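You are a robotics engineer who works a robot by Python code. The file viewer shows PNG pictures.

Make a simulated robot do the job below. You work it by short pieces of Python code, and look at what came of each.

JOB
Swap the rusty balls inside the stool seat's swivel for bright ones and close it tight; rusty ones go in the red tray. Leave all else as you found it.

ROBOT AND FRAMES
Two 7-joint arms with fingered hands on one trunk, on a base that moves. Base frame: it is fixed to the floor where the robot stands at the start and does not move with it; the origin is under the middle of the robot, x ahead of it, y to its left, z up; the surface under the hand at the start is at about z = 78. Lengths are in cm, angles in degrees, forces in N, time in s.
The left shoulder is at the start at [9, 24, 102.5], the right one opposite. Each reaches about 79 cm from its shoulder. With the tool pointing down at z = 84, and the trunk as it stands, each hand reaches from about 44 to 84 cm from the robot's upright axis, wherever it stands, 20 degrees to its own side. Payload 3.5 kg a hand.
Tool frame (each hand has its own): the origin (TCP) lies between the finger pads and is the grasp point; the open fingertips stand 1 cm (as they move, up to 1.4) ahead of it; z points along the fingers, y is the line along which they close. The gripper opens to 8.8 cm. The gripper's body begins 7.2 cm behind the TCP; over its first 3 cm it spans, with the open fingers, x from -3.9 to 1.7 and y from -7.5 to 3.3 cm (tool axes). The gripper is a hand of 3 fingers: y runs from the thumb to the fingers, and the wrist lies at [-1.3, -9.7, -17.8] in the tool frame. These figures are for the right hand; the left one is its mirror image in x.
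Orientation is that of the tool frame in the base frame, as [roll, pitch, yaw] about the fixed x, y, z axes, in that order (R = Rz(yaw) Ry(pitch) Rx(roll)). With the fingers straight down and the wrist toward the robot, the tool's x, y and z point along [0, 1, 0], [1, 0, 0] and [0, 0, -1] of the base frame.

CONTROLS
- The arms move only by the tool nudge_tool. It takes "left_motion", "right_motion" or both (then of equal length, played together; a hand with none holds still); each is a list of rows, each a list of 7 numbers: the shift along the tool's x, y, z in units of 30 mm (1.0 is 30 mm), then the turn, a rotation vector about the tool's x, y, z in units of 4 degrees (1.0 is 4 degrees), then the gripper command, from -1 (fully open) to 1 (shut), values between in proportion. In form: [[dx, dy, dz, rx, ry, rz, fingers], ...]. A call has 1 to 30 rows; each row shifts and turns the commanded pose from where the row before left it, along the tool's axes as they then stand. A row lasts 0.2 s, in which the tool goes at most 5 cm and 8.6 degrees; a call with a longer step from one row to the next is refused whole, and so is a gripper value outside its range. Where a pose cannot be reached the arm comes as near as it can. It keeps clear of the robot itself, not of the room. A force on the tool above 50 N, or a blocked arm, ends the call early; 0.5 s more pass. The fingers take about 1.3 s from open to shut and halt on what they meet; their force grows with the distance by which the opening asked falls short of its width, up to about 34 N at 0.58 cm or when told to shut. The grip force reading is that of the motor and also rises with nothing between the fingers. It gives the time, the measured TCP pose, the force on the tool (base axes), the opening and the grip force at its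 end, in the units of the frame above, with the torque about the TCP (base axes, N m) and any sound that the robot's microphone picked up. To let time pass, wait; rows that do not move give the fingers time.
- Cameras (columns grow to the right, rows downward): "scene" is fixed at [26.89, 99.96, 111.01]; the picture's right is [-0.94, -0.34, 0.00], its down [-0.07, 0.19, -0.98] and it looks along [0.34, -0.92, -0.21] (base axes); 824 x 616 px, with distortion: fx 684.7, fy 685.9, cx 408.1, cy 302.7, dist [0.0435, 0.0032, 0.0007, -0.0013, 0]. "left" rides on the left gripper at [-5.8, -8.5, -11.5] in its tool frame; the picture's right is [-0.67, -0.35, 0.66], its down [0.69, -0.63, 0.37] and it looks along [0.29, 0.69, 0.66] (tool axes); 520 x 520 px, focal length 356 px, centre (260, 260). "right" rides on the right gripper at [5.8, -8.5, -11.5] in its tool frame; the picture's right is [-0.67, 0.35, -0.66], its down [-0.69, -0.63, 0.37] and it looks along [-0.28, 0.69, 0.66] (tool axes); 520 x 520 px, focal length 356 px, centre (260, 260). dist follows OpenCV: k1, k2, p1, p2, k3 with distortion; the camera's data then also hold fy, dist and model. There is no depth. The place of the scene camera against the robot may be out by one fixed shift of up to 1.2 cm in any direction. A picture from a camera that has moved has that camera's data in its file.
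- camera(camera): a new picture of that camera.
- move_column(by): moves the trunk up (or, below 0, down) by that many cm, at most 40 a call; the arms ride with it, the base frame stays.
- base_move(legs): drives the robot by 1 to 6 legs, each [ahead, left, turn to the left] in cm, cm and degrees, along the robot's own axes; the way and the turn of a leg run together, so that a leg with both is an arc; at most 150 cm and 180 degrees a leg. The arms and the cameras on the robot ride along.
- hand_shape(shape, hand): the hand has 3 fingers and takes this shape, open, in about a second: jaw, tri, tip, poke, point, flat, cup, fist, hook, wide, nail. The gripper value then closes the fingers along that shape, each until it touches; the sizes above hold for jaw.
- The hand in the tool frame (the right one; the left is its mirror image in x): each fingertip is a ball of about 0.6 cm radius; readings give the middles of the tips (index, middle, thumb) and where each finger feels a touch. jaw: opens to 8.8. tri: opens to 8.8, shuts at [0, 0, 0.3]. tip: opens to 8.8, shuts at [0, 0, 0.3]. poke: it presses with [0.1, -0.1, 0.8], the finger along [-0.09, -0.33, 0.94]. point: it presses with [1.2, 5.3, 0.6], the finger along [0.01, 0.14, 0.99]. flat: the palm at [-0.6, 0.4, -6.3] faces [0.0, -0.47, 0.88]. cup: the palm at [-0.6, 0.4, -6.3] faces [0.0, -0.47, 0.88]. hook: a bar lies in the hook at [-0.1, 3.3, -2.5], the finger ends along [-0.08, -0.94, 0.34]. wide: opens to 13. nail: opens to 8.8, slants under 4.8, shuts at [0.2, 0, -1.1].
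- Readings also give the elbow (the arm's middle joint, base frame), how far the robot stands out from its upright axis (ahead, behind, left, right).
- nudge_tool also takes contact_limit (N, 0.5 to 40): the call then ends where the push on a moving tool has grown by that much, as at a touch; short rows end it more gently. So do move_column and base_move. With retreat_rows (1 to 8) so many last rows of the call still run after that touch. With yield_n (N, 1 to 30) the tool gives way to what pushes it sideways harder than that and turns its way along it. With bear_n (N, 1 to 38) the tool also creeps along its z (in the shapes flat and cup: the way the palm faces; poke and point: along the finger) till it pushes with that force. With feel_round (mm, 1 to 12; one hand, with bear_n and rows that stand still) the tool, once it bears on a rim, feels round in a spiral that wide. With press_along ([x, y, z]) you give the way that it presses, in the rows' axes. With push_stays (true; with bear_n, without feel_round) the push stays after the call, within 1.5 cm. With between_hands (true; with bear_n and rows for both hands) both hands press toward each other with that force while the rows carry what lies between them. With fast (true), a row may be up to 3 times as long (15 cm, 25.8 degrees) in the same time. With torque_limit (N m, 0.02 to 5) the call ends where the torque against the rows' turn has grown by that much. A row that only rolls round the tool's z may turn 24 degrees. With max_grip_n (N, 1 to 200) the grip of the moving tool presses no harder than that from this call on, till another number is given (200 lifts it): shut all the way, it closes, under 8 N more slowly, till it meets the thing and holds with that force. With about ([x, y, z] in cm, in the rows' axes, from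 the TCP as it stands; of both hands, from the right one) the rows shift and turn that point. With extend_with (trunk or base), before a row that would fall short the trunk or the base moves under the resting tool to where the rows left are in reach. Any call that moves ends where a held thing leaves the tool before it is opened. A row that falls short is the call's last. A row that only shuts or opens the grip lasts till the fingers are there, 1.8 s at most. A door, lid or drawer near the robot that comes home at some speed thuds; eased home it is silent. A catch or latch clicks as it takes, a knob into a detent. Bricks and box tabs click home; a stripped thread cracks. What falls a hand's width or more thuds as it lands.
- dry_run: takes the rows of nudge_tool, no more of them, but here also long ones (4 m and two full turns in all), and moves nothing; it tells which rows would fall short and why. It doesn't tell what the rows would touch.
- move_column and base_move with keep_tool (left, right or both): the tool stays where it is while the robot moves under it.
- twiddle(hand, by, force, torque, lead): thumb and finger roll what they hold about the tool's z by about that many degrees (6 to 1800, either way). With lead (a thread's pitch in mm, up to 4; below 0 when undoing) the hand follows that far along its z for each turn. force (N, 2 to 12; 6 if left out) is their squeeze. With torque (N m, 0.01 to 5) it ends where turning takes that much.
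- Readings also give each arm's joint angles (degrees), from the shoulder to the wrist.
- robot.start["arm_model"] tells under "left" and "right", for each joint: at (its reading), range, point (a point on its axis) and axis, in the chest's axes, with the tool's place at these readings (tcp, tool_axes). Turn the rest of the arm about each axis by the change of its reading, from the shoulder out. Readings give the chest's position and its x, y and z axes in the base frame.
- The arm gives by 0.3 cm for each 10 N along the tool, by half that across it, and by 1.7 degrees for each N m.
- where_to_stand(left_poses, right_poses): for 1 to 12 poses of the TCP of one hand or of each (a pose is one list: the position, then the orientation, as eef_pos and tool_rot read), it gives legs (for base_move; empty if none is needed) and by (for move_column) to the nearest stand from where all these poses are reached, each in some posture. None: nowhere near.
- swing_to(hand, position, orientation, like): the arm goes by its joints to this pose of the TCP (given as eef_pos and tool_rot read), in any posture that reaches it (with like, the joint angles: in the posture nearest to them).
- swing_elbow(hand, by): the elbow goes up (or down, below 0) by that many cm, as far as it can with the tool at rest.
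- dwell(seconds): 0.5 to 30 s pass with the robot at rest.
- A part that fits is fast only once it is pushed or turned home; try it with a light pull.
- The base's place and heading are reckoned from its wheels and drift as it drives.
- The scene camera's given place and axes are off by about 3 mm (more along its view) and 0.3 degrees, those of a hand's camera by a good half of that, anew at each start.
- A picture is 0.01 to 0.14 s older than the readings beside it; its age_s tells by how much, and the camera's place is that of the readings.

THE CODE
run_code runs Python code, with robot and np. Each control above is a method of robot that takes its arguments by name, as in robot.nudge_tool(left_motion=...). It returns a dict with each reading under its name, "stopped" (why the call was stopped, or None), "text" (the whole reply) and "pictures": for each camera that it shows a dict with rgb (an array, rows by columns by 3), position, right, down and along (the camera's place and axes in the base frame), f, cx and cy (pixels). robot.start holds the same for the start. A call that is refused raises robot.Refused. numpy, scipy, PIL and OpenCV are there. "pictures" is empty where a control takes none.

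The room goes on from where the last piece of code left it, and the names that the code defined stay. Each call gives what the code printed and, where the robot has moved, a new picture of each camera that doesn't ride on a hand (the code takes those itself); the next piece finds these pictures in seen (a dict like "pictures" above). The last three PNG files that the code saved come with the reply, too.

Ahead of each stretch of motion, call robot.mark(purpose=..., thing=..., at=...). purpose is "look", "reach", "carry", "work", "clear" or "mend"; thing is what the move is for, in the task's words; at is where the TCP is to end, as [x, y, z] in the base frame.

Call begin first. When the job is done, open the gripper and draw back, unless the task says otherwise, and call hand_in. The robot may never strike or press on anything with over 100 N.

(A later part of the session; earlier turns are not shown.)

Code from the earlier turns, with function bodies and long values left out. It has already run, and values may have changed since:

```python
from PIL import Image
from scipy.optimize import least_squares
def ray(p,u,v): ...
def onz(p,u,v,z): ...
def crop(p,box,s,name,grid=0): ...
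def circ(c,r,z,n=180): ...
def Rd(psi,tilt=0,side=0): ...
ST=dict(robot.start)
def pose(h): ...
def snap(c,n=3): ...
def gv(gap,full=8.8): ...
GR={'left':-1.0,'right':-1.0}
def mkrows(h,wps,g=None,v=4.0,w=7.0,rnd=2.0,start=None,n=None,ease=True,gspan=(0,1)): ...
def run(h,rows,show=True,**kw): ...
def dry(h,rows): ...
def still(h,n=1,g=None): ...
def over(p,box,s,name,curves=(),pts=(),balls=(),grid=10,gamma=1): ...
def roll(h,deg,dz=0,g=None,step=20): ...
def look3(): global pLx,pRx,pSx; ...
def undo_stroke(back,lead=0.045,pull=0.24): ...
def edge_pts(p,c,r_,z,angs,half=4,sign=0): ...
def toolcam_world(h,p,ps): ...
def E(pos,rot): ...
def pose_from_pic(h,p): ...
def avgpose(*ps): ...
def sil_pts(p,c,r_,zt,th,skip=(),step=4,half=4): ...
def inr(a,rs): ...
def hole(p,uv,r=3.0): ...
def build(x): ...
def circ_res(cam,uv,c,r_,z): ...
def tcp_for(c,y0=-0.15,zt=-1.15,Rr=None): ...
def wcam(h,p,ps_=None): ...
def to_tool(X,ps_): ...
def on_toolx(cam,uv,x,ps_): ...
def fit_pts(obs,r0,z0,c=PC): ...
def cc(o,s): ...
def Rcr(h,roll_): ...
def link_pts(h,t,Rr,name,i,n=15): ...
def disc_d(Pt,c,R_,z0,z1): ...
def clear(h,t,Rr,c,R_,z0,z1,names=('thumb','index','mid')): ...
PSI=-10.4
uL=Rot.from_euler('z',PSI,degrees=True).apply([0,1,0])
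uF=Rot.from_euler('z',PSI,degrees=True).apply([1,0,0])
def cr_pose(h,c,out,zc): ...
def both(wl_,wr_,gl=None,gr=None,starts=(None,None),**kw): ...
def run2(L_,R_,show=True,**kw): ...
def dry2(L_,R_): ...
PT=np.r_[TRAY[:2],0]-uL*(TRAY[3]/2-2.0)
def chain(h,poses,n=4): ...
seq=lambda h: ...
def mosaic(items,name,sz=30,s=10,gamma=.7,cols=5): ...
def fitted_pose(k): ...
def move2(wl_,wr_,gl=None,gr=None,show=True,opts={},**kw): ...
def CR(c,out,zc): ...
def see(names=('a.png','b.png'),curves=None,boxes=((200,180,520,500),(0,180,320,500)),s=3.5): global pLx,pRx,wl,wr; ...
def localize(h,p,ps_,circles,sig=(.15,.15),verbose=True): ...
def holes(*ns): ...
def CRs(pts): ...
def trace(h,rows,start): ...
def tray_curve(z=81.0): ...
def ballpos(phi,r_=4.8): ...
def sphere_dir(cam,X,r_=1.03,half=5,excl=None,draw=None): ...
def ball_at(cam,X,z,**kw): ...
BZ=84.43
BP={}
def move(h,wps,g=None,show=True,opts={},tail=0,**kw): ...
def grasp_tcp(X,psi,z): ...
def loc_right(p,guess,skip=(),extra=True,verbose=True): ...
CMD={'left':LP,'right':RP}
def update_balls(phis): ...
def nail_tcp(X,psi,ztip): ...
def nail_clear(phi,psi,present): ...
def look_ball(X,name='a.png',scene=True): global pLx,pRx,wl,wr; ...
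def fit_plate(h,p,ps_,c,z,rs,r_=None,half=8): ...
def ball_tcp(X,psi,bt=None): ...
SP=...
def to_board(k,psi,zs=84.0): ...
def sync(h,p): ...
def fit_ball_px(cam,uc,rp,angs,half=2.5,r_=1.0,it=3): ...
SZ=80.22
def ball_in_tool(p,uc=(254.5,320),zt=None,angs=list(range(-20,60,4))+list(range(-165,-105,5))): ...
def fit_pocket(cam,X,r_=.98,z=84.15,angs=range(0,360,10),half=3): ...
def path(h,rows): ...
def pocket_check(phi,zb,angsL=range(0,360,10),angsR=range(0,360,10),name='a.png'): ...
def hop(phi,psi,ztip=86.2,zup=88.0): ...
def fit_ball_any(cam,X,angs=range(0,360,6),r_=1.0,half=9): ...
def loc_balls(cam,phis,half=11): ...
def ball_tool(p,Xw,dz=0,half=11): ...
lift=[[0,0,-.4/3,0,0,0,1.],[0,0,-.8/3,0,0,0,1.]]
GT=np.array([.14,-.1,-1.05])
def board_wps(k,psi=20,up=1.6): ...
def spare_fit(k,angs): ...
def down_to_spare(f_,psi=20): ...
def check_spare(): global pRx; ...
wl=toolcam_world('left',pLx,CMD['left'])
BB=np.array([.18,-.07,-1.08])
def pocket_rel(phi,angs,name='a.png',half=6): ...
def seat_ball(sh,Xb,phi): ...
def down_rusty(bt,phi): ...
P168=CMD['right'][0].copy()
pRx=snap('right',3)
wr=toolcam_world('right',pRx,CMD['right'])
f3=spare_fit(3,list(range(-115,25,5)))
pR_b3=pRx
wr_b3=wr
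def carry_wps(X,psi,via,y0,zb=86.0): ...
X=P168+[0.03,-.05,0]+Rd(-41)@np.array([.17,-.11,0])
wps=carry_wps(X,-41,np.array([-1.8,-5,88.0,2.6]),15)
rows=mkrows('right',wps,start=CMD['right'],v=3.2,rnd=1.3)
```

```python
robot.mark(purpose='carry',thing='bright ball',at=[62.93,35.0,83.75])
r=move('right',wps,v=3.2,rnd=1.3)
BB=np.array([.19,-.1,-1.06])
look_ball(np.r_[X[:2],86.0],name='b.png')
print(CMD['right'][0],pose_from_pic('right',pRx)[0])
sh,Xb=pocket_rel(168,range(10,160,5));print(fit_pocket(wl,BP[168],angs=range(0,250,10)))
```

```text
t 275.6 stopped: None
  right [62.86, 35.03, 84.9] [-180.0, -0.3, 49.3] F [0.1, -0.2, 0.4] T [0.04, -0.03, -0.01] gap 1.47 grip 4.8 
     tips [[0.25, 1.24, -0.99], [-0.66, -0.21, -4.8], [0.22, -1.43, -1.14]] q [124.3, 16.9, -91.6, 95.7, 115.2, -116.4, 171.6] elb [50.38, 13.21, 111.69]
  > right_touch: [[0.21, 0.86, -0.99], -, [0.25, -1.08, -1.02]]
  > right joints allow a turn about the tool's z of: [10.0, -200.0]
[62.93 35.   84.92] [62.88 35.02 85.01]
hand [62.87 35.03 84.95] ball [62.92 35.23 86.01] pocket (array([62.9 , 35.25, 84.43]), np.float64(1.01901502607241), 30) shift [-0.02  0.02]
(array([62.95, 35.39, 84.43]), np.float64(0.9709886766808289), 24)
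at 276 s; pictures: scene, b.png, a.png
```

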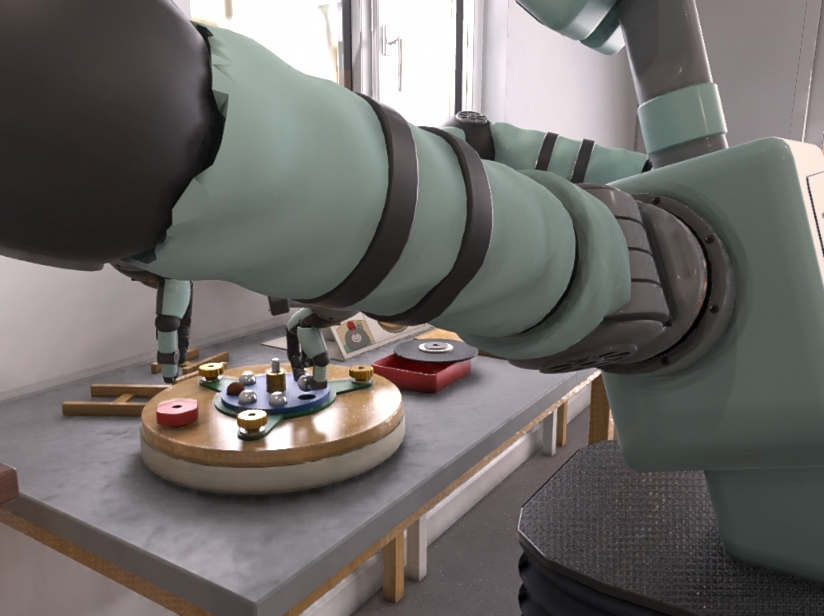

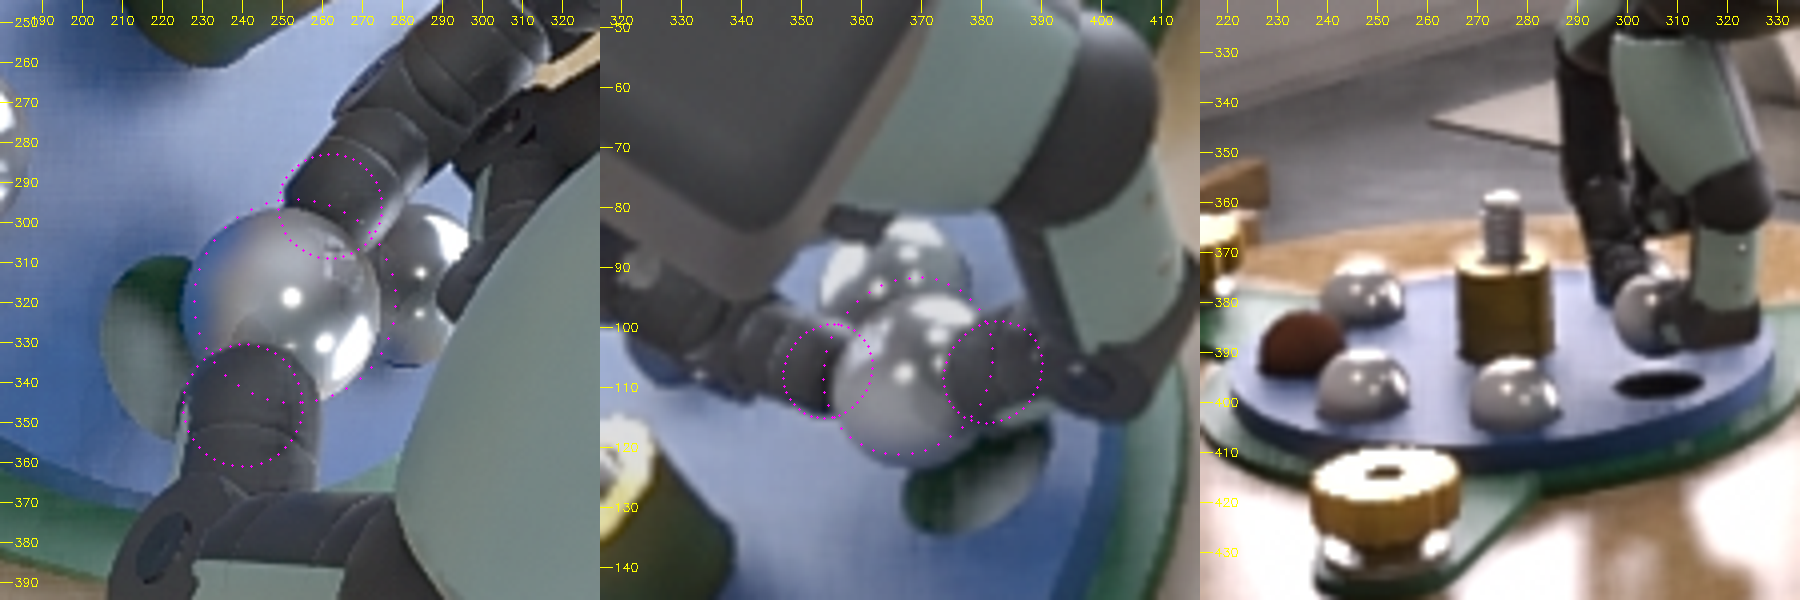

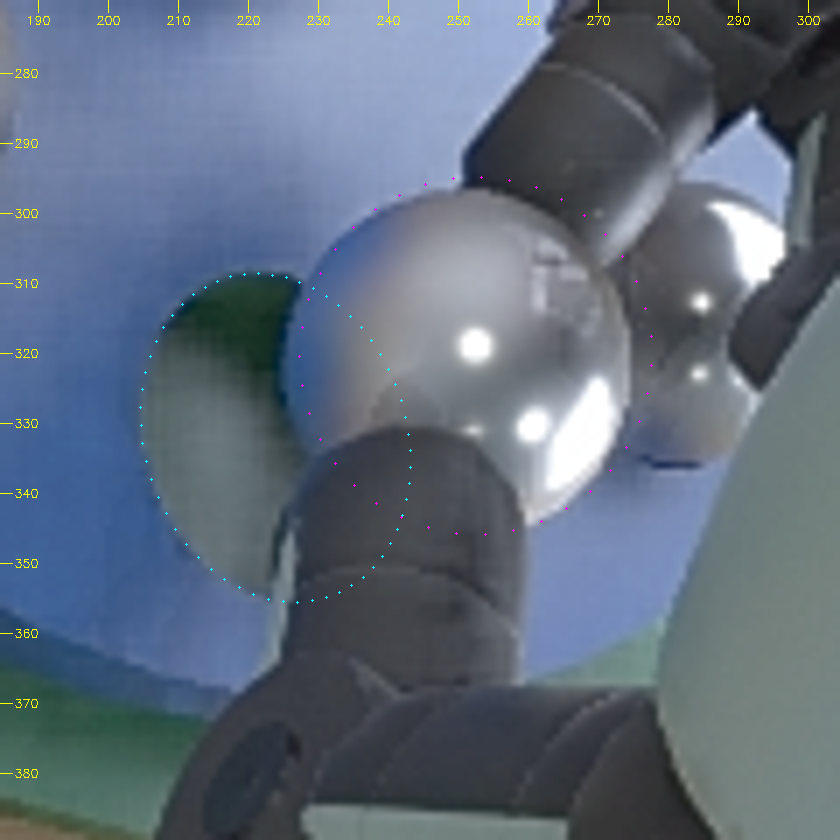

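```python
seat_ball(sh+np.array([-.02,-.03,0]),Xb,168)
for phi in BP:
    a=ball_at(wl,BP[phi],BZ,r_=1.0);print(phi,BP[phi].round(2),(a[0]-BP[phi]).round(2),a[2])
x,res=loc_balls(toolcam_world('right',pRx,CMD['right']),[33,78,123,348,168],half=7)
```

```text
t 276.9 stopped: None
  right [62.78, 35.14, 83.74] [179.9, -0.3, 49.3] F [0.7, -0.4, -0.7] T [-0.01, 0.01, 0.0] gap 1.47 grip 4.5 
     tips [[0.25, 1.24, -0.99], [-0.66, -0.21, -4.8], [0.22, -1.43, -1.14]] q [123.2, 16.3, -92.5, 95.6, 113.7, -115.7, 172.0] elb [50.45, 13.47, 111.23]
  > right_touch: [[0.21, 0.9, -1.03], -, [0.17, -1.08, -0.97]]
  > right joints allow a turn about the tool's z of: [0.0, -200.0]
t 278.2 stopped: None
  right [62.77, 35.15, 83.75] [179.9, -0.3, 49.3] F [-0.4, -0.1, 0.4] T [-0.02, 0.02, -0.02] gap 2.89 grip 0.1 
     tips [[0.08, 2.1, -0.99], [-0.75, -0.28, -4.15], [0.13, -2.2, -1.08]] q [123.2, 16.3, -92.5, 95.6, 113.7, -115.6, 172.0] elb [50.45, 13.47, 111.23]
  > right joints allow a turn about the tool's z of: [0.0, -200.0]
33 [71.42 36.94 84.43] [-0.17  0.01  0.  ] 28
78 [68.39 38.86 84.43] [0.   0.04 0.  ] 21
123 [64.97 38.29 84.43] [-0.02  0.05  0.  ] 24
168 [62.97 35.24 84.43] [-0.09  0.08  0.  ] 26
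213 [63.66 31.85 84.43] [ 0.74 -2.03  0.  ] 4
258 [66.6  29.85 84.43] [ 0.36 -0.27  0.  ] 15
303 [69.92 30.57 84.43] [-0.15  0.17  0.  ] 18
348 [71.92 33.67 84.43] [-0.06  0.01  0.  ] 20
hand offset [0.07 0.12 0.05] {33: ([-0.08, 0.04], 28, 0.994), 78: ([0.09, -0.01], 20, 0.999), 123: ([0.08, 0.07], 15, 0.926), 348: ([0.12, -0.13], 23, 1.004), 168: ([-0.02, 0.0], 19, 0.996)}
at 278 s; pictures: scene, a.png
```

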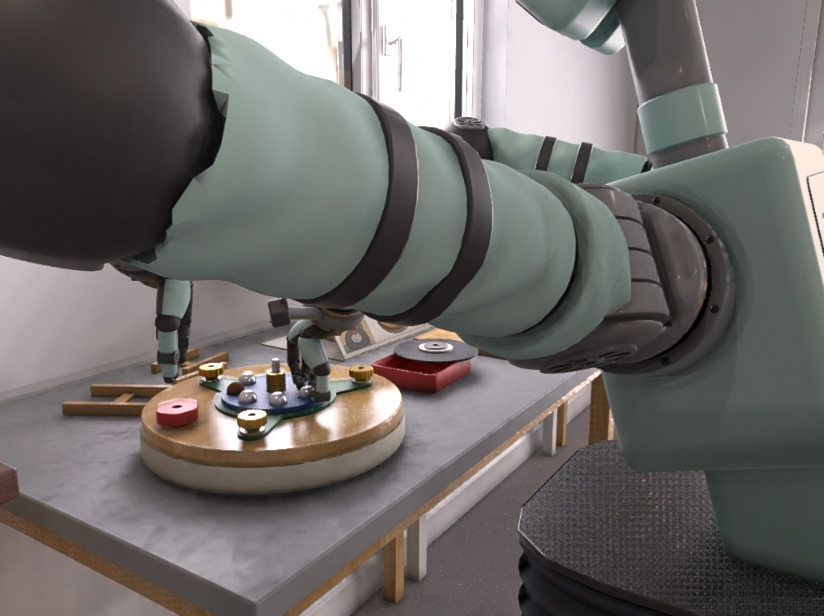

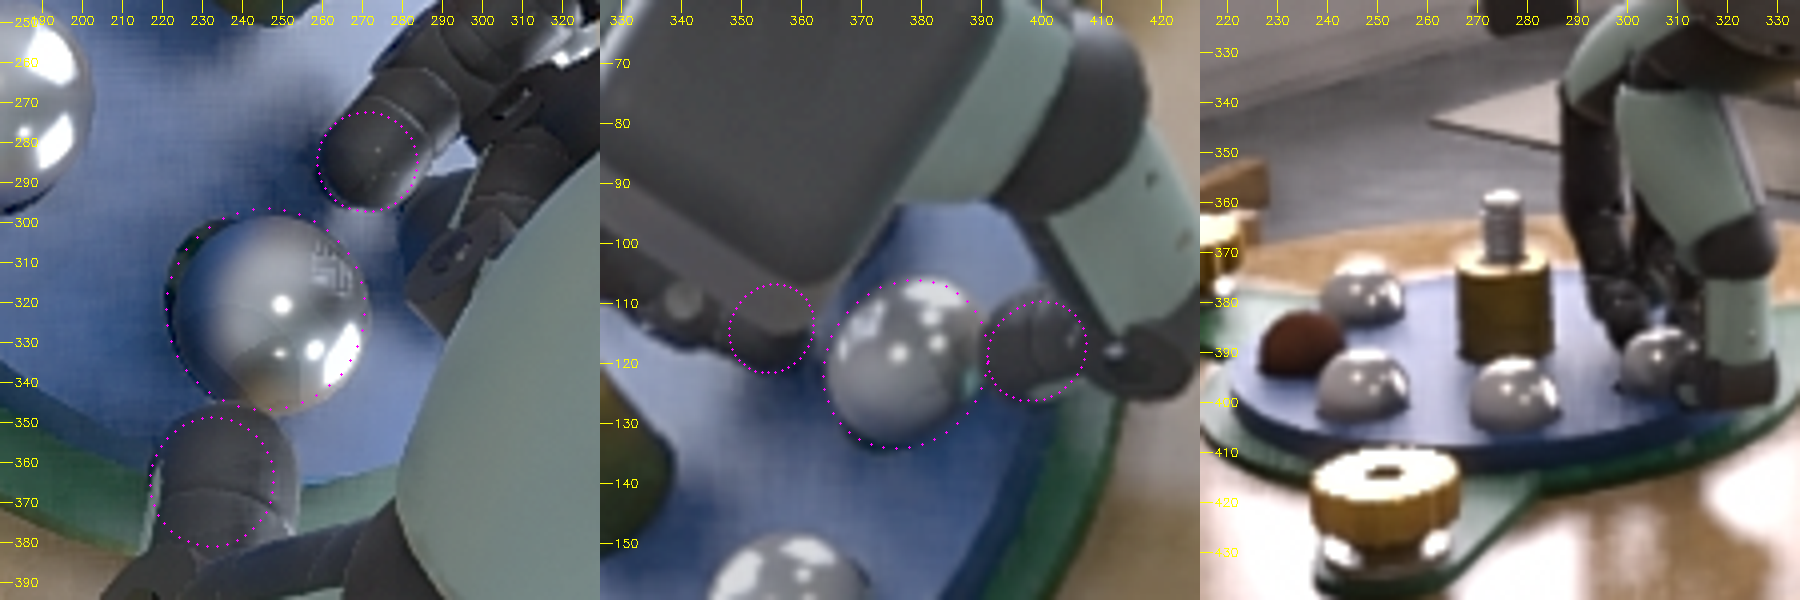

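```python
BP[33]=np.array([71.3,36.96,BZ])
print([(psi,)+nail_clear(33,psi,BP) for psi in range(-6,8,2)])
p0,R0=CMD['right'];t=nail_tcp(BP[33],0,85.9)
wps=[(np.r_[p0[:2],88.3],Rd(-41)),(np.r_[(p0[:2]+t[:2])/2+[-.1,.5],88.5],Rd(-17)),([t[0],t[1],88.0],Rd(0)),(t,Rd(0))]
rows=mkrows('right',wps,start=CMD['right'],v=2.2,w=8,rnd=.7);dry('right',rows+[[0,0,1.2/3,0,0,0,GR['right']]]);print(path('right',rows).round(2))
```

```text
[(-6, 0.17, 78), (-4, 0.26, 78), (-2, 0.35, 78), (0, 0.43, 78), (2, 0.52, 78), (4, 0.42, 'stud'), (6, 0.29, 'stud')]
DRY 13 every row is in reach
right fingertips at the last pose, as now bent (base frame): [[73.4, 37.0, 84.5], [71.0, 36.2, 87.6], [69.1, 37.0, 84.6]]
[[62.85 35.01 84.29]
 [62.85 35.01 85.72]
 [62.89 35.03 87.61]
 [63.74 35.32 88.34]
 [65.03 35.75 88.4 ]
 [66.33 36.19 88.46]
 [67.9  36.51 88.4 ]
 [69.8  36.7  88.19]
 [71.28 36.84 87.64]
 [71.47 36.86 86.18]
 [71.47 36.86 85.11]
 [71.47 36.86 84.73]]
at 278 s; pictures: scene
```

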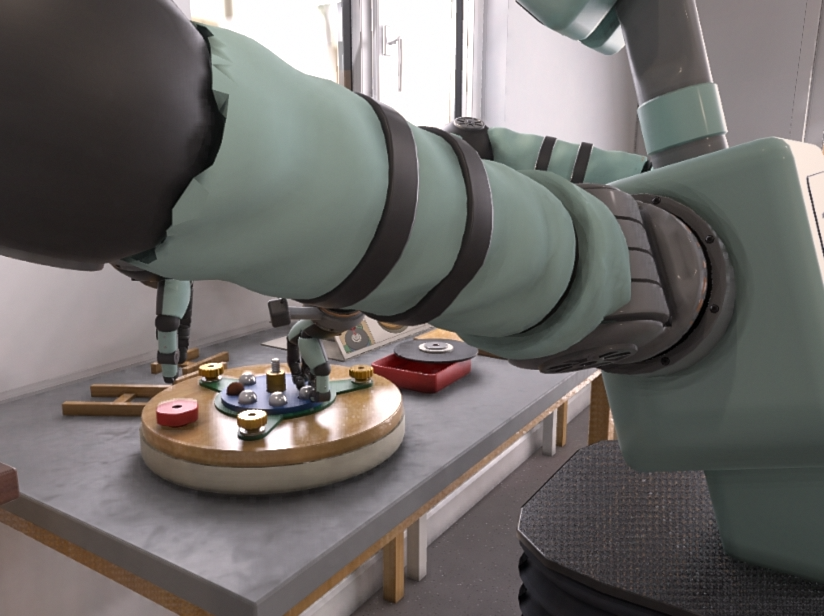

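```python
t=nail_tcp(BP[33],2,85.9)
wps=[(np.r_[p0[:2],88.3],Rd(-41)),(np.r_[(p0[:2]+t[:2])/2+[-.1,.5],88.5],Rd(-16)),([t[0],t[1],88.0],Rd(2)),(t,Rd(2))]
robot.mark(purpose='reach',thing='rusty ball',at=[float(x) for x in nail_tcp(BP[33],2,84.8)])
r=move('right',wps,v=2.2,w=8,rnd=.7)
look_ball(BP[33]);print(CMD['right'][0],pose_from_pic('right',pRx)[0])
dz=(pose('right')[0][2]+pose_from_pic('right',pRx)[0][2]+CMD['right'][0][2])/3-CMD['right'][0][2]
bt,rr,n=ball_tool(pRx,BP[33],dz);print(dz,bt,rr,n)
Image.fromarray(pRx['rgb']).save('b.png')
```

```text
t 281.0 stopped: None
  right [71.32, 37.08, 84.81] [179.9, 0.3, 92.0] F [0.5, -1.1, 0.5] T [-0.01, 0.0, 0.03] gap 2.93 grip 0.0 
     tips [[0.08, 2.1, -0.99], [-0.72, -0.34, -4.0], [0.13, -2.2, -1.08]] q [105.5, 20.5, -74.3, 86.7, 81.3, -95.1, 105.7] elb [51.32, 8.66, 103.33]
  > right joints allow a turn about the tool's z of: [60.0, -120.0]
[71.47 36.87 84.73] [71.48 36.93 84.7 ]
0.015203712095484434 [-0.01 -0.16  0.32] 1.0079237879334335 23
at 281 s; pictures: scene, a.png, b.png
```

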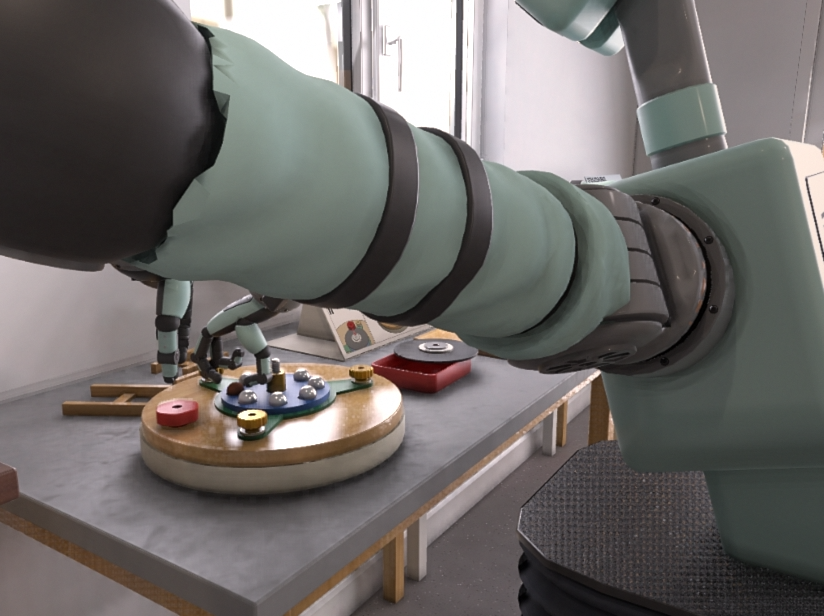

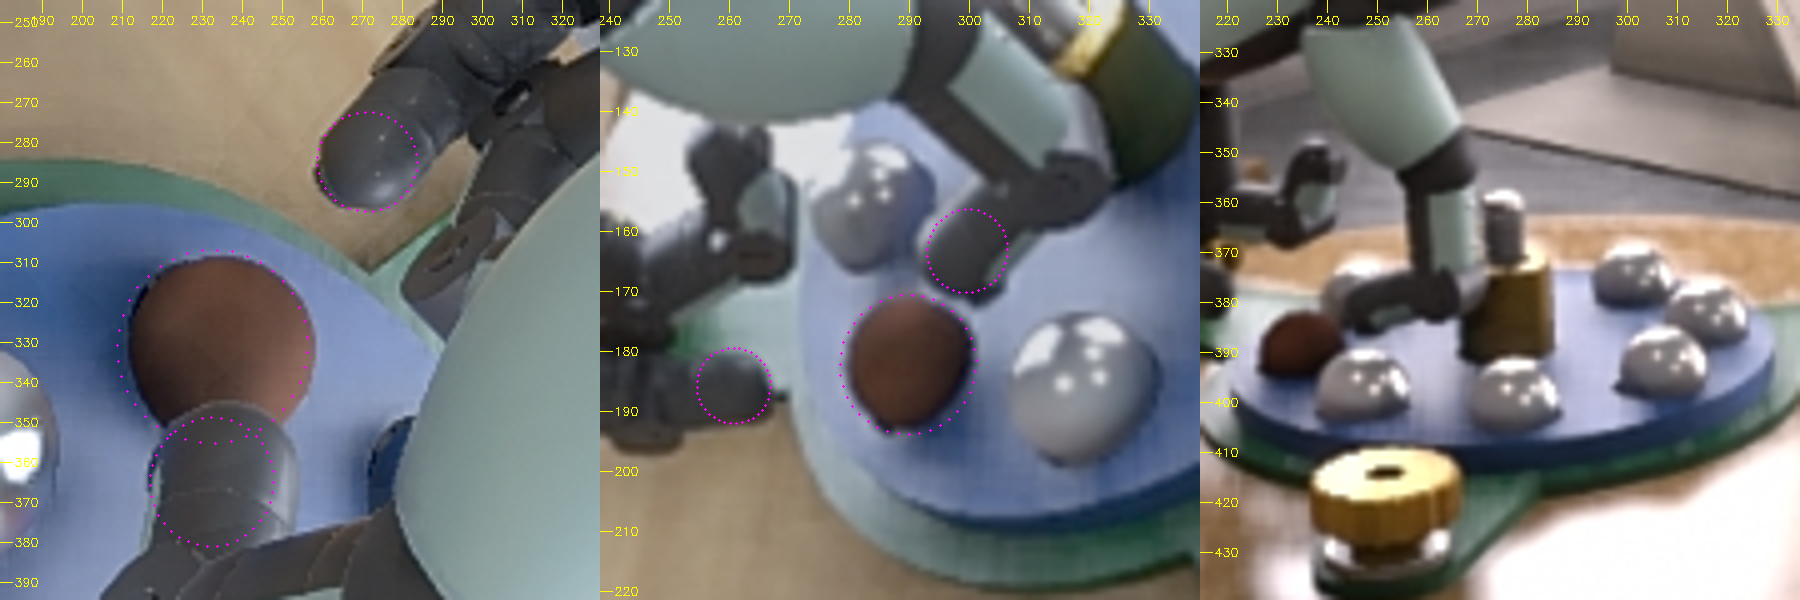

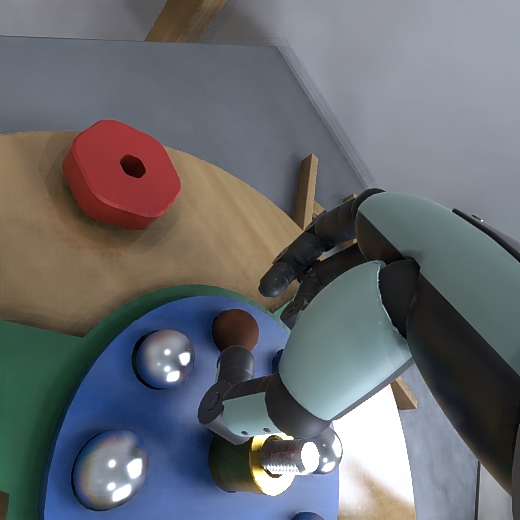

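```python
pR_nut=snap('right',4);ps_nut=avgpose(pose('right'),pose_from_pic('right',pR_nut),CMD['right'])
down_rusty(bt,33)
```

```text
[-0.07 -0.18  0.  ]
t 282.6 stopped: stopped in row 4 (right hand): the force on the tool changed by as much as was asked; the commanded pose now lies on the row's line, as far along as the tool got
  right [71.23, 36.65, 83.7] [179.9, 0.3, 92.0] F [0.5, 0.5, 0.3] T [0.02, -0.04, 0.01] gap 2.56 grip 0.0 
     tips [[0.16, 1.89, -1.1], [-0.68, -0.31, -3.94], [0.02, -1.87, -1.08]] q [104.4, 20.8, -74.9, 87.5, 79.9, -94.6, 106.1] elb [51.35, 7.86, 102.6]
  > right_touch: [[0.54, 1.61, -0.4], -, -]
  > right joints allow a turn about the tool's z of: [60.0, -120.0]
  > stopped in row 4 (right hand): the force on the tool changed by as much as was asked; the commanded pose now lies on the row's line, as far along as the tool got
[71.23 36.65 83.7 ] [71.24 36.51 83.78]
(array([ 0.23,  0.08, -0.69]), np.float64(1.0112320969259998), np.int64(28))
at 283 s; pictures: scene, a.png
```

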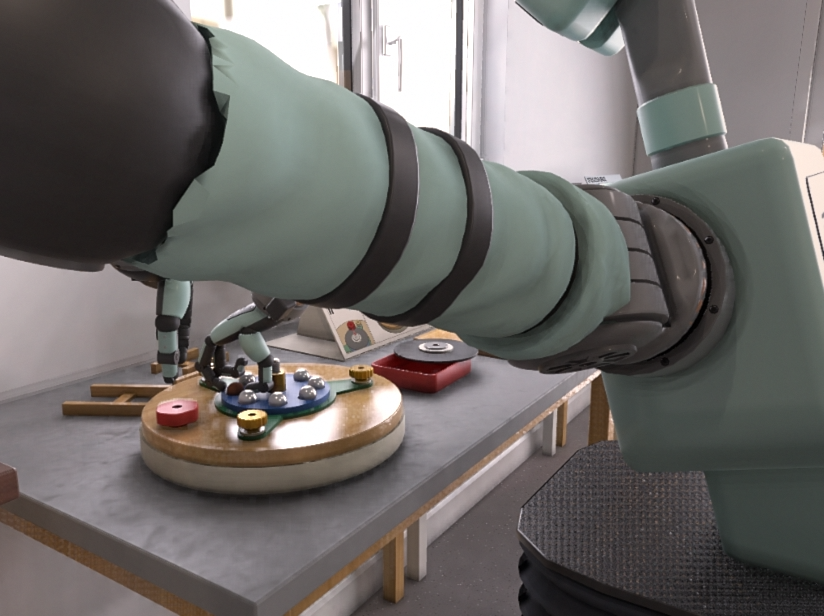

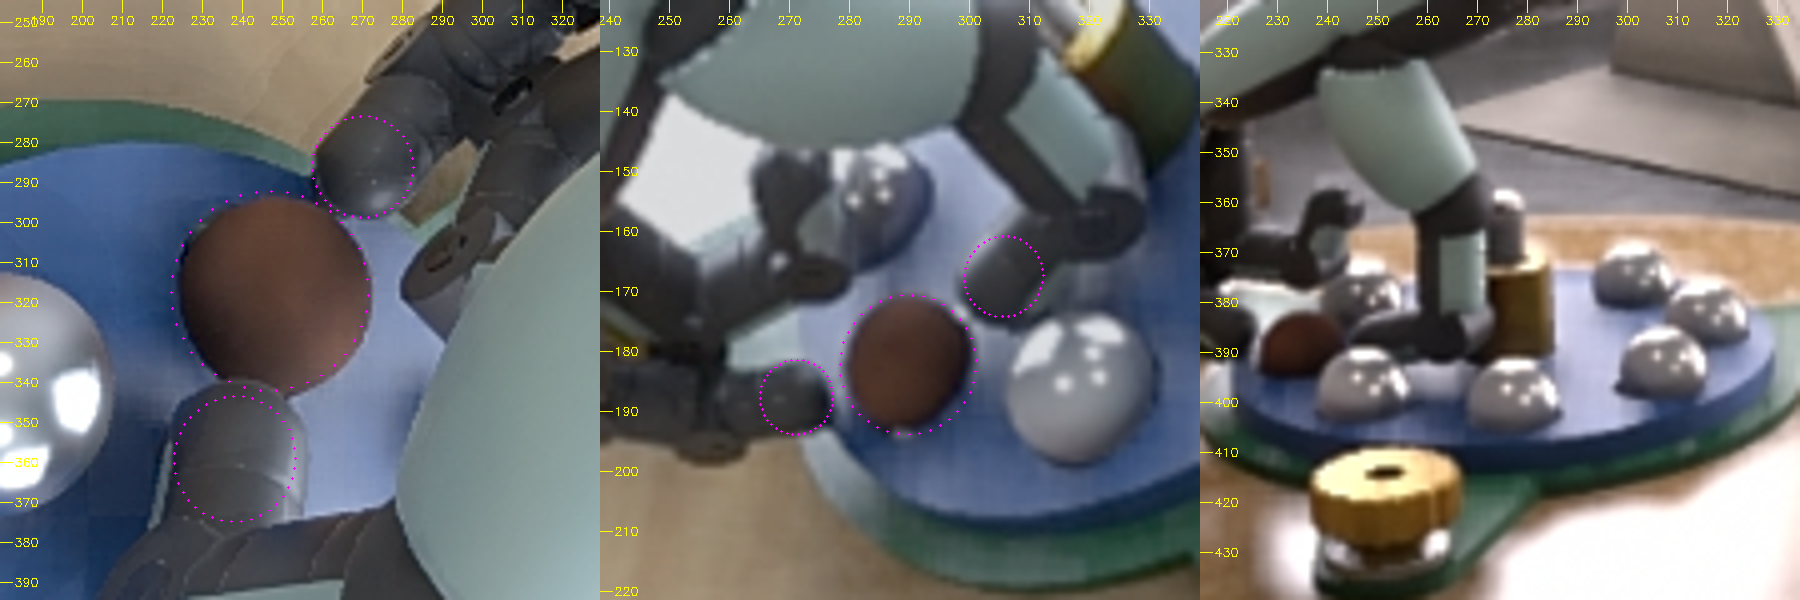

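```python
r=run('right',[[.05/3,0,0,0,0,0,gv(2.2)]])
r=run('right',still('right',2)+still('right',1,1.0)+still('right',3,1.0),max_grip_n=5,bear_n=2.5)
look_ball(BP[33]);CMD['right']=(avgpose(pose('right'),pose_from_pic('right',pRx))[0],Rd(2));P33=CMD['right'][0].copy();print(P33,ball_tool(pRx,BP[33],0))
```

```text
t 283.3 stopped: None
  right [71.27, 36.68, 83.72] [179.9, 0.3, 92.0] F [0.0, -0.1, 0.2] T [0.02, 0.0, -0.01] gap 2.18 grip 0.0 
     tips [[0.16, 1.54, -1.08], [-0.78, -0.3, -4.2], [0.12, -1.54, -1.26]] q [104.4, 20.7, -74.9, 87.4, 80.0, -94.6, 106.0] elb [51.39, 8.39, 102.87]
  > right joints allow a turn about the tool's z of: [60.0, -120.0]
t 285.0 stopped: None
  right [71.24, 36.8, 83.66] [179.9, 0.3, 92.0] F [0.9, 0.3, 1.7] T [0.01, 0.01, 0.0] gap 1.65 grip 4.5 
     tips [[0.18, 1.46, -1.07], [-0.66, -0.25, -4.5], [0.17, -1.41, -1.2]] q [104.4, 20.5, -74.9, 87.2, 79.8, -94.5, 106.0] elb [51.25, 8.42, 102.54]
  > right_touch: [[0.32, 1.04, -0.84], -, [0.18, -1.02, -1.03]]
  > right joints allow a turn about the tool's z of: [60.0, -120.0]
[71.29 36.76 83.66] (array([ 0.21,  0.1 , -0.77]), np.float64(0.9951820679679322), np.int64(27))
at 285 s; pictures: scene, a.png
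```

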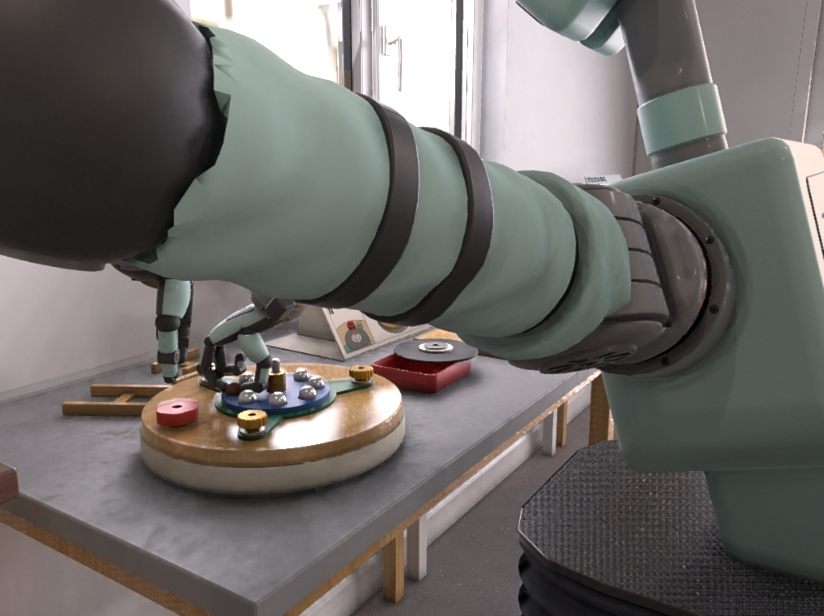

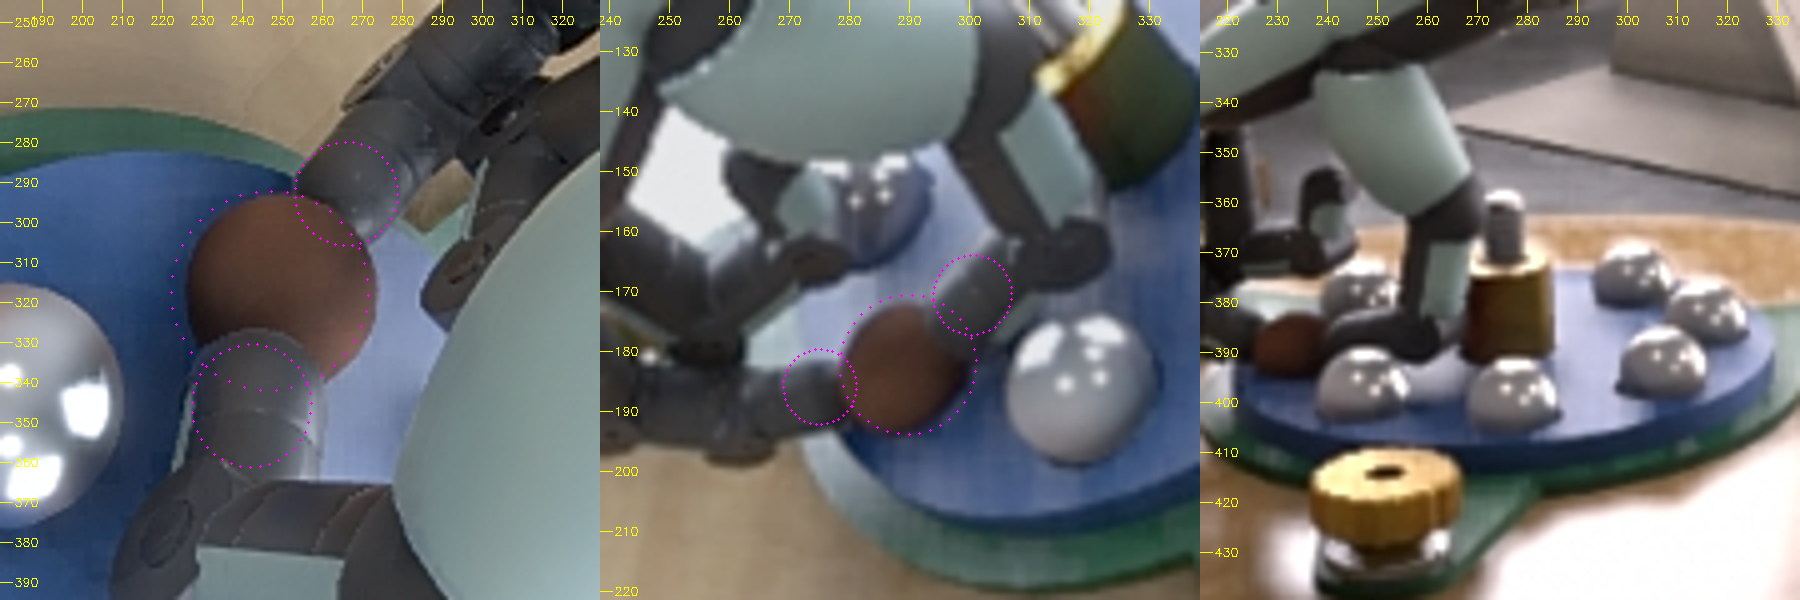

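```python
wt=toolcam_world('right',pRx,(np.array([57.87,11.0,80.78]),Rd(PSI)))
def FL(X): d=np.array(X)-PT;return np.round([d@uF,d@uL],2)
for uv in[(245.5,259),(238,298.5),(220.5,335)]: print('ball',FL(onz(wt,*uv,79.25)))
for uv in[(267,209),(225,271),(184,335),(180,355),(189,378),(207,393),(260,437),(300,478),(285,222),(300,240)]: print('rim inner',uv,FL(onz(wt,*uv,81.2)))
for uv in[(252,235),(275,250),(300,280)]: print('floor edge',uv,FL(onz(wt,*uv,78.25)))
```

```text
ball [2.56 9.47]
ball [0.25 8.73]
ball [-1.97  8.61]
rim inner (267, 209) [ 4.34 10.6 ]
rim inner (225, 271) [-0.75 10.7 ]
rim inner (184, 335) [-4.23 10.69]
rim inner (180, 355) [-4.9  10.42]
rim inner (189, 378) [-5.32  9.71]
rim inner (207, 393) [-5.33  8.85]
rim inner (260, 437) [-5.36  6.09]
rim inner (300, 478) [-5.61  3.67]
rim inner (285, 222) [4.74 9.35]
rim inner (300, 240) [4.65 8.04]
floor edge (252, 235) [5.39 9.54]
floor edge (275, 250) [5.98 7.71]
floor edge (300, 280) [5.74 5.13]
at 285 s; pictures: none, as the robot has not moved
```

```python
p0=CMD['right'][0];BT4=np.array([.2,.03,-.85])
D4=np.r_[(PT+uF*-3.95+uL*9.2)[:2],82.0];t=ball_tcp(D4,PSI,BT4);print(t)
wps=[(p0+[0,0,1.2],Rd(2)),(p0+[0,0,4.7],Rd(2)),([68.5,31,88.8],Rd(0)),([t[0]+1.0,t[1]+2,86.5],Rd(PSI)),(t+[0,0,2.6],Rd(PSI)),(t,Rd(PSI))]
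rows=lift+mkrows('right',wps[1:],start=wps[0],v=2.7,rnd=1.0)
d_=dry('right',rows);print(path('right',rows).round(2))
if 'every row is in reach' in d_['text']:
    robot.mark(purpose='carry',thing='rusty ball',at=[float(x) for x in t])
    r=run('right',rows[:2]);ok=ST['right_finger_gap']>1.25 and not r['stopped'] and ST['right_touch'][0] is not None;print(ok)
    if ok:
        r=run('right',rows[2:]);CMD['right']=(t,Rd(PSI)) if not r['stopped'] else pose('right')
        pRx=snap('right',2);wr=toolcam_world('right',pRx,CMD['right'])
        over(wr,(100,160,400,460),3,'a.png',balls=[(D4,1),(np.r_[D4[:2],79.3],1)],curves=[circ(D4,1.0,81.2,40)],gamma=.7,grid=20)
```

```text
[56.03 11.7  81.15]
DRY 20 every row is in reach
right fingertips at the last pose, as now bent (base frame): [[57.4, 11.6, 82.2], [55.6, 11.1, 85.6], [54.7, 12.1, 82.3]]
[[71.29 36.76 84.06]
 [71.29 36.76 84.86]
 [71.29 36.76 85.31]
 [71.28 36.74 86.61]
 [71.05 36.26 88.12]
 [70.1  34.3  88.55]
 [68.95 31.96 88.71]
 [67.64 29.71 88.62]
 [66.2  27.54 88.34]
 [64.76 25.37 88.05]
 [63.32 23.2  87.76]
 [61.89 21.03 87.47]
 [60.45 18.86 87.19]
 [59.01 16.69 86.9 ]
 [57.62 14.58 86.56]
 [56.67 12.97 85.44]
 [56.17 11.99 83.85]
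 [56.04 11.73 82.42]
 [56.03 11.7  81.47]
 [56.03 11.7  81.15]]
t 285.8 stopped: None
  right [71.3, 36.64, 84.74] [179.9, 0.3, 92.0] F [-0.5, 0.6, -0.3] T [-0.01, -0.01, 0.02] gap 1.65 grip 4.7 
     tips [[0.18, 1.46, -1.07], [-0.76, -0.23, -4.72], [0.17, -1.33, -1.09]] q [105.4, 21.1, -74.2, 87.5, 81.4, -95.5, 105.9] elb [51.54, 8.24, 103.25]
  > right_touch: [[0.16, 1.04, -1.01], -, [0.15, -0.93, -0.97]]
  > right joints allow a turn about the tool's z of: [60.0, -120.0]
True
t 290.4 stopped: None
  right [55.95, 11.63, 81.1] [179.9, 0.5, 79.8] F [0.5, -0.7, -0.8] T [-0.02, -0.04, -0.04] gap 1.64 grip 5.0 
     tips [[0.18, 1.46, -1.07], [-0.76, -0.23, -4.72], [0.17, -1.33, -1.09]] q [87.7, 71.4, -75.8, 140.7, 74.8, -97.8, 122.6] elb [36.77, -14.45, 103.96]
  > right_touch: [[0.23, 0.96, -0.99], -, [0.17, -0.92, -1.0]]
  > right joints allow a turn about the tool's z of: [30.0, -160.0]
at 290 s; pictures: scene, a.png
```

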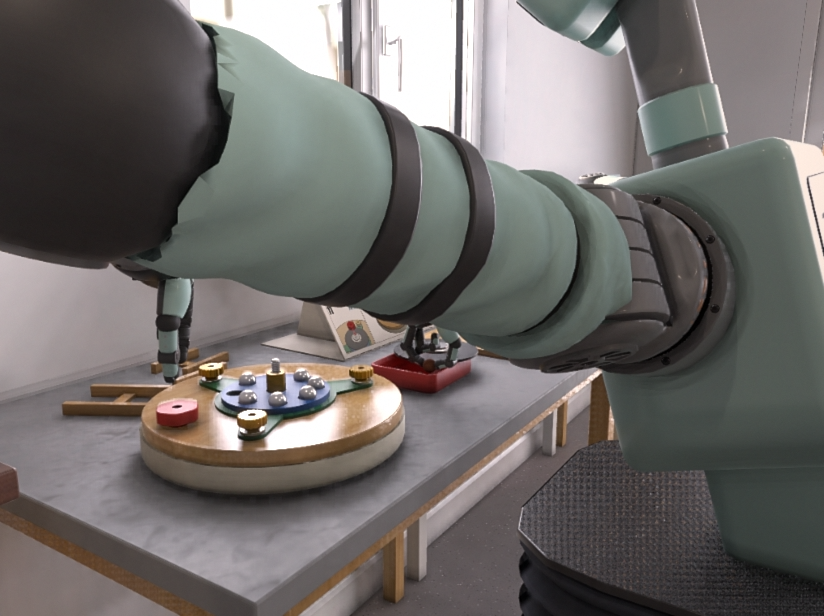

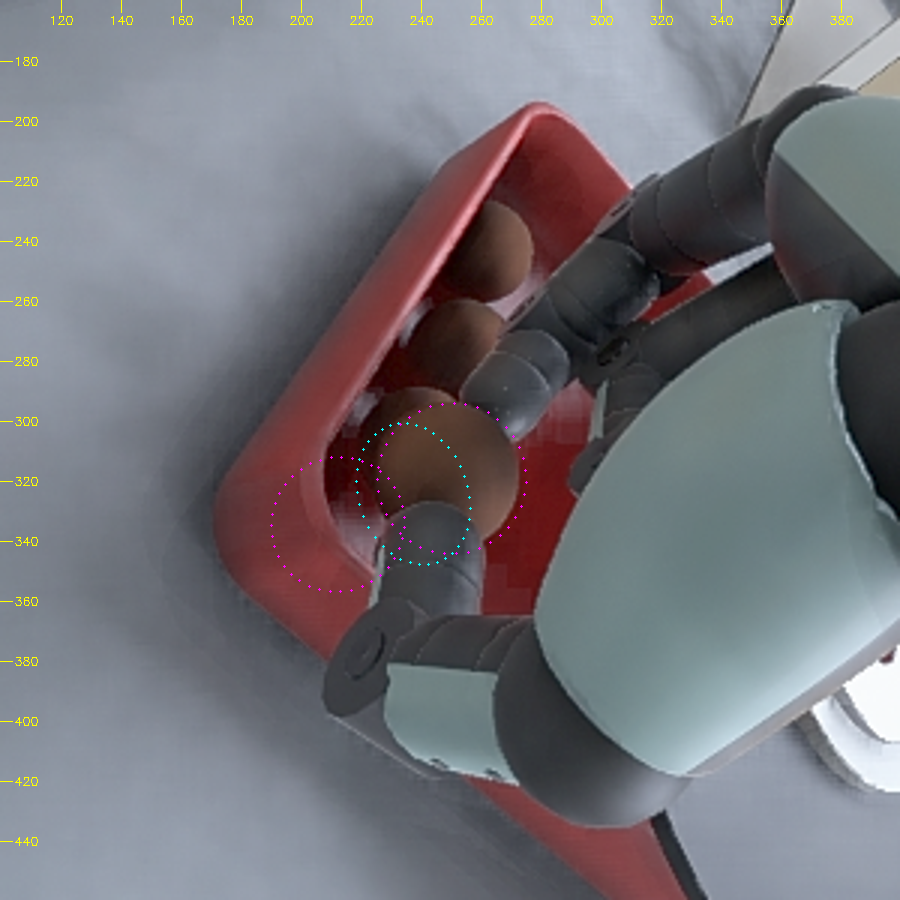

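```python
robot.mark(purpose='clear',thing='rusty ball',at=[float(x) for x in CMD['right'][0]])
r=run('right',still('right',1,gv(3.0)))
pRx=snap('right',2);sync('right',pRx);wr=toolcam_world('right',pRx,CMD['right']);over(wr,(100,160,400,460),2.5,'a.png',gamma=.7,grid=20);pR_tray=pRx;wr_tray=wr
crop(pR_b3,(130,480,230,520),10,'b.png',10)
```

```text
t 291.6 stopped: None
  right [55.95, 11.62, 81.11] [179.9, 0.5, 79.8] F [-0.8, -0.5, 0.4] T [0.0, 0.0, 0.01] gap 3.03 grip 0.2 
     tips [[0.12, 2.05, -1.15], [-0.75, -0.26, -4.0], [0.14, -2.18, -1.04]] q [87.8, 71.4, -75.8, 140.7, 74.8, -97.8, 122.6] elb [36.77, -14.45, 103.96]
  > right joints allow a turn about the tool's z of: [30.0, -160.0]
at 292 s; pictures: scene, a.png, b.png
```

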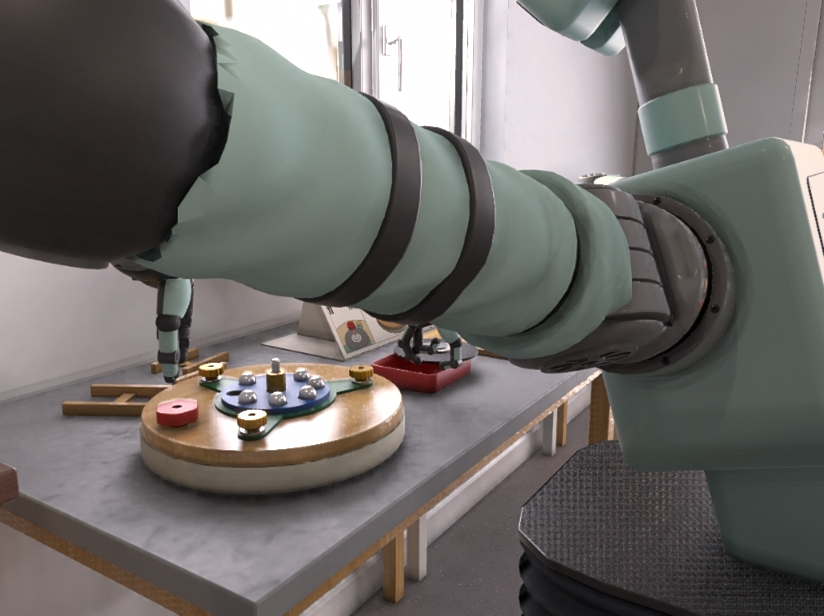

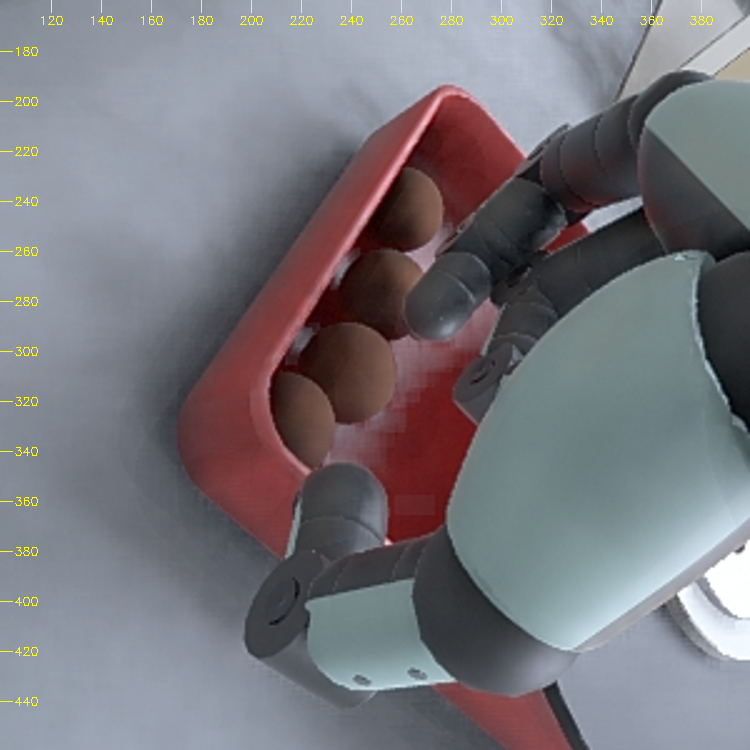

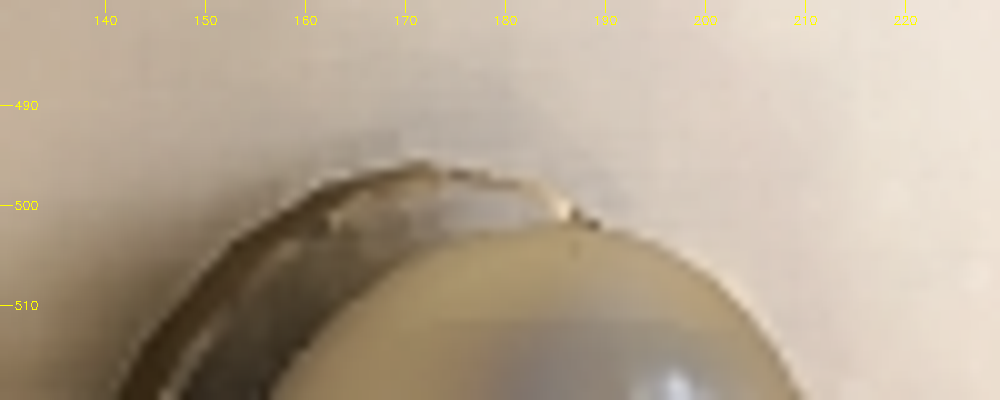

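```python
pts_=[(156.5,519),(163,511),(171,505),(184,502),(193,503),(200,507),(205,512),(209.5,519)]
def f(x):
    c=np.r_[x,SZ+.03];return [np.linalg.norm(np.cross(c-wr_b3['position'],ray(wr_b3,*uv)[1]))-1 for uv in pts_]
s=least_squares(f,SP[4][:2]+[.4,.1]);print(s.x,s.fun.round(2))
SP[4]=np.r_[s.x+[.02,0],SZ]
for psi in(5,15,25,35):
    wps=board_wps(4,psi=psi);rows=mkrows('right',wps,start=CMD['right'],v=3.4,rnd=1.2)
    print(psi);d_=dry('right',rows+[[0,0,1.6/3,0,0,0,GR['right']]])
```

```text
[ 39.34 -23.88] [-0.01  0.    0.01 -0.    0.01 -0.   -0.01 -0.  ]
5
DRY 18 every row is in reach
right fingertips at the last pose, as now bent (base frame): [[41.5, -23.7, 80.1], [39.2, -24.7, 83.0], [37.3, -24.1, 80.1]]
15
DRY 18 every row is in reach
right fingertips at the last pose, as now bent (base frame): [[41.5, -23.3, 80.1], [39.4, -24.7, 83.0], [37.3, -24.4, 80.1]]
25
DRY 18 every row is in reach
right fingertips at the last pose, as now bent (base frame): [[41.3, -22.9, 80.1], [39.5, -24.7, 83.0], [37.4, -24.8, 80.1]]
35
DRY 18 every row is in reach
right fingertips at the last pose, as now bent (base frame): [[41.2, -22.6, 80.1], [39.7, -24.6, 82.9], [37.6, -25.1, 80.0]]
at 292 s; pictures: scene
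```

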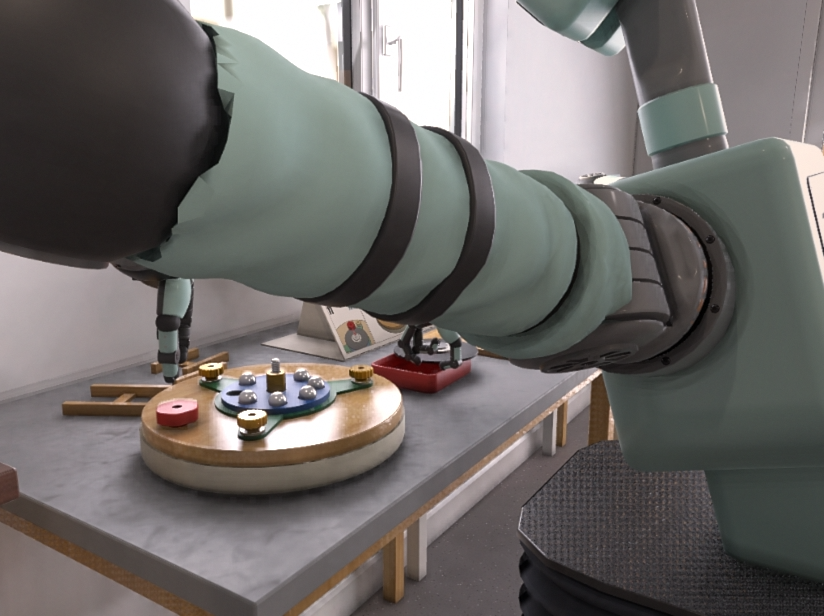

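```python
wps=board_wps(4,psi=10)
robot.mark(purpose='reach',thing='bright ball',at=[float(x) for x in ball_tcp(SP[4],10,GT)])
r=move('right',wps,v=3.4,rnd=1.2)
pRx=snap('right',3);wr=toolcam_world('right',pRx,CMD['right']);print(CMD['right'][0],pose_from_pic('right',pRx)[0])
f4=spare_fit(4,list(range(-115,25,5)))
over(wr,(0,200,430,520),2.4,'a.png',balls=[(f4[0],1)],gamma=.8,grid=20)
```

```text
t 295.6 stopped: None
  right [39.36, -24.01, 80.54] [-180.0, -0.2, 99.7] F [0.5, -0.1, 0.2] T [0.0, 0.01, -0.02] gap 3.04 grip 0.1 
     tips [[0.12, 2.05, -1.15], [-0.75, -0.26, -4.0], [0.14, -2.18, -1.04]] q [93.5, 130.1, -111.3, 106.7, 152.7, -37.8, -52.1] elb [8.2, -14.62, 113.06]
  > right joints allow a turn about the tool's z of: [20.0, -40.0]
[ 39.48 -24.    80.77] [ 39.49 -24.1   80.54]
4 [235.2  326.69] [ 39.52 -23.9   80.47] 26 0.12
at 296 s; pictures: scene, a.png
```

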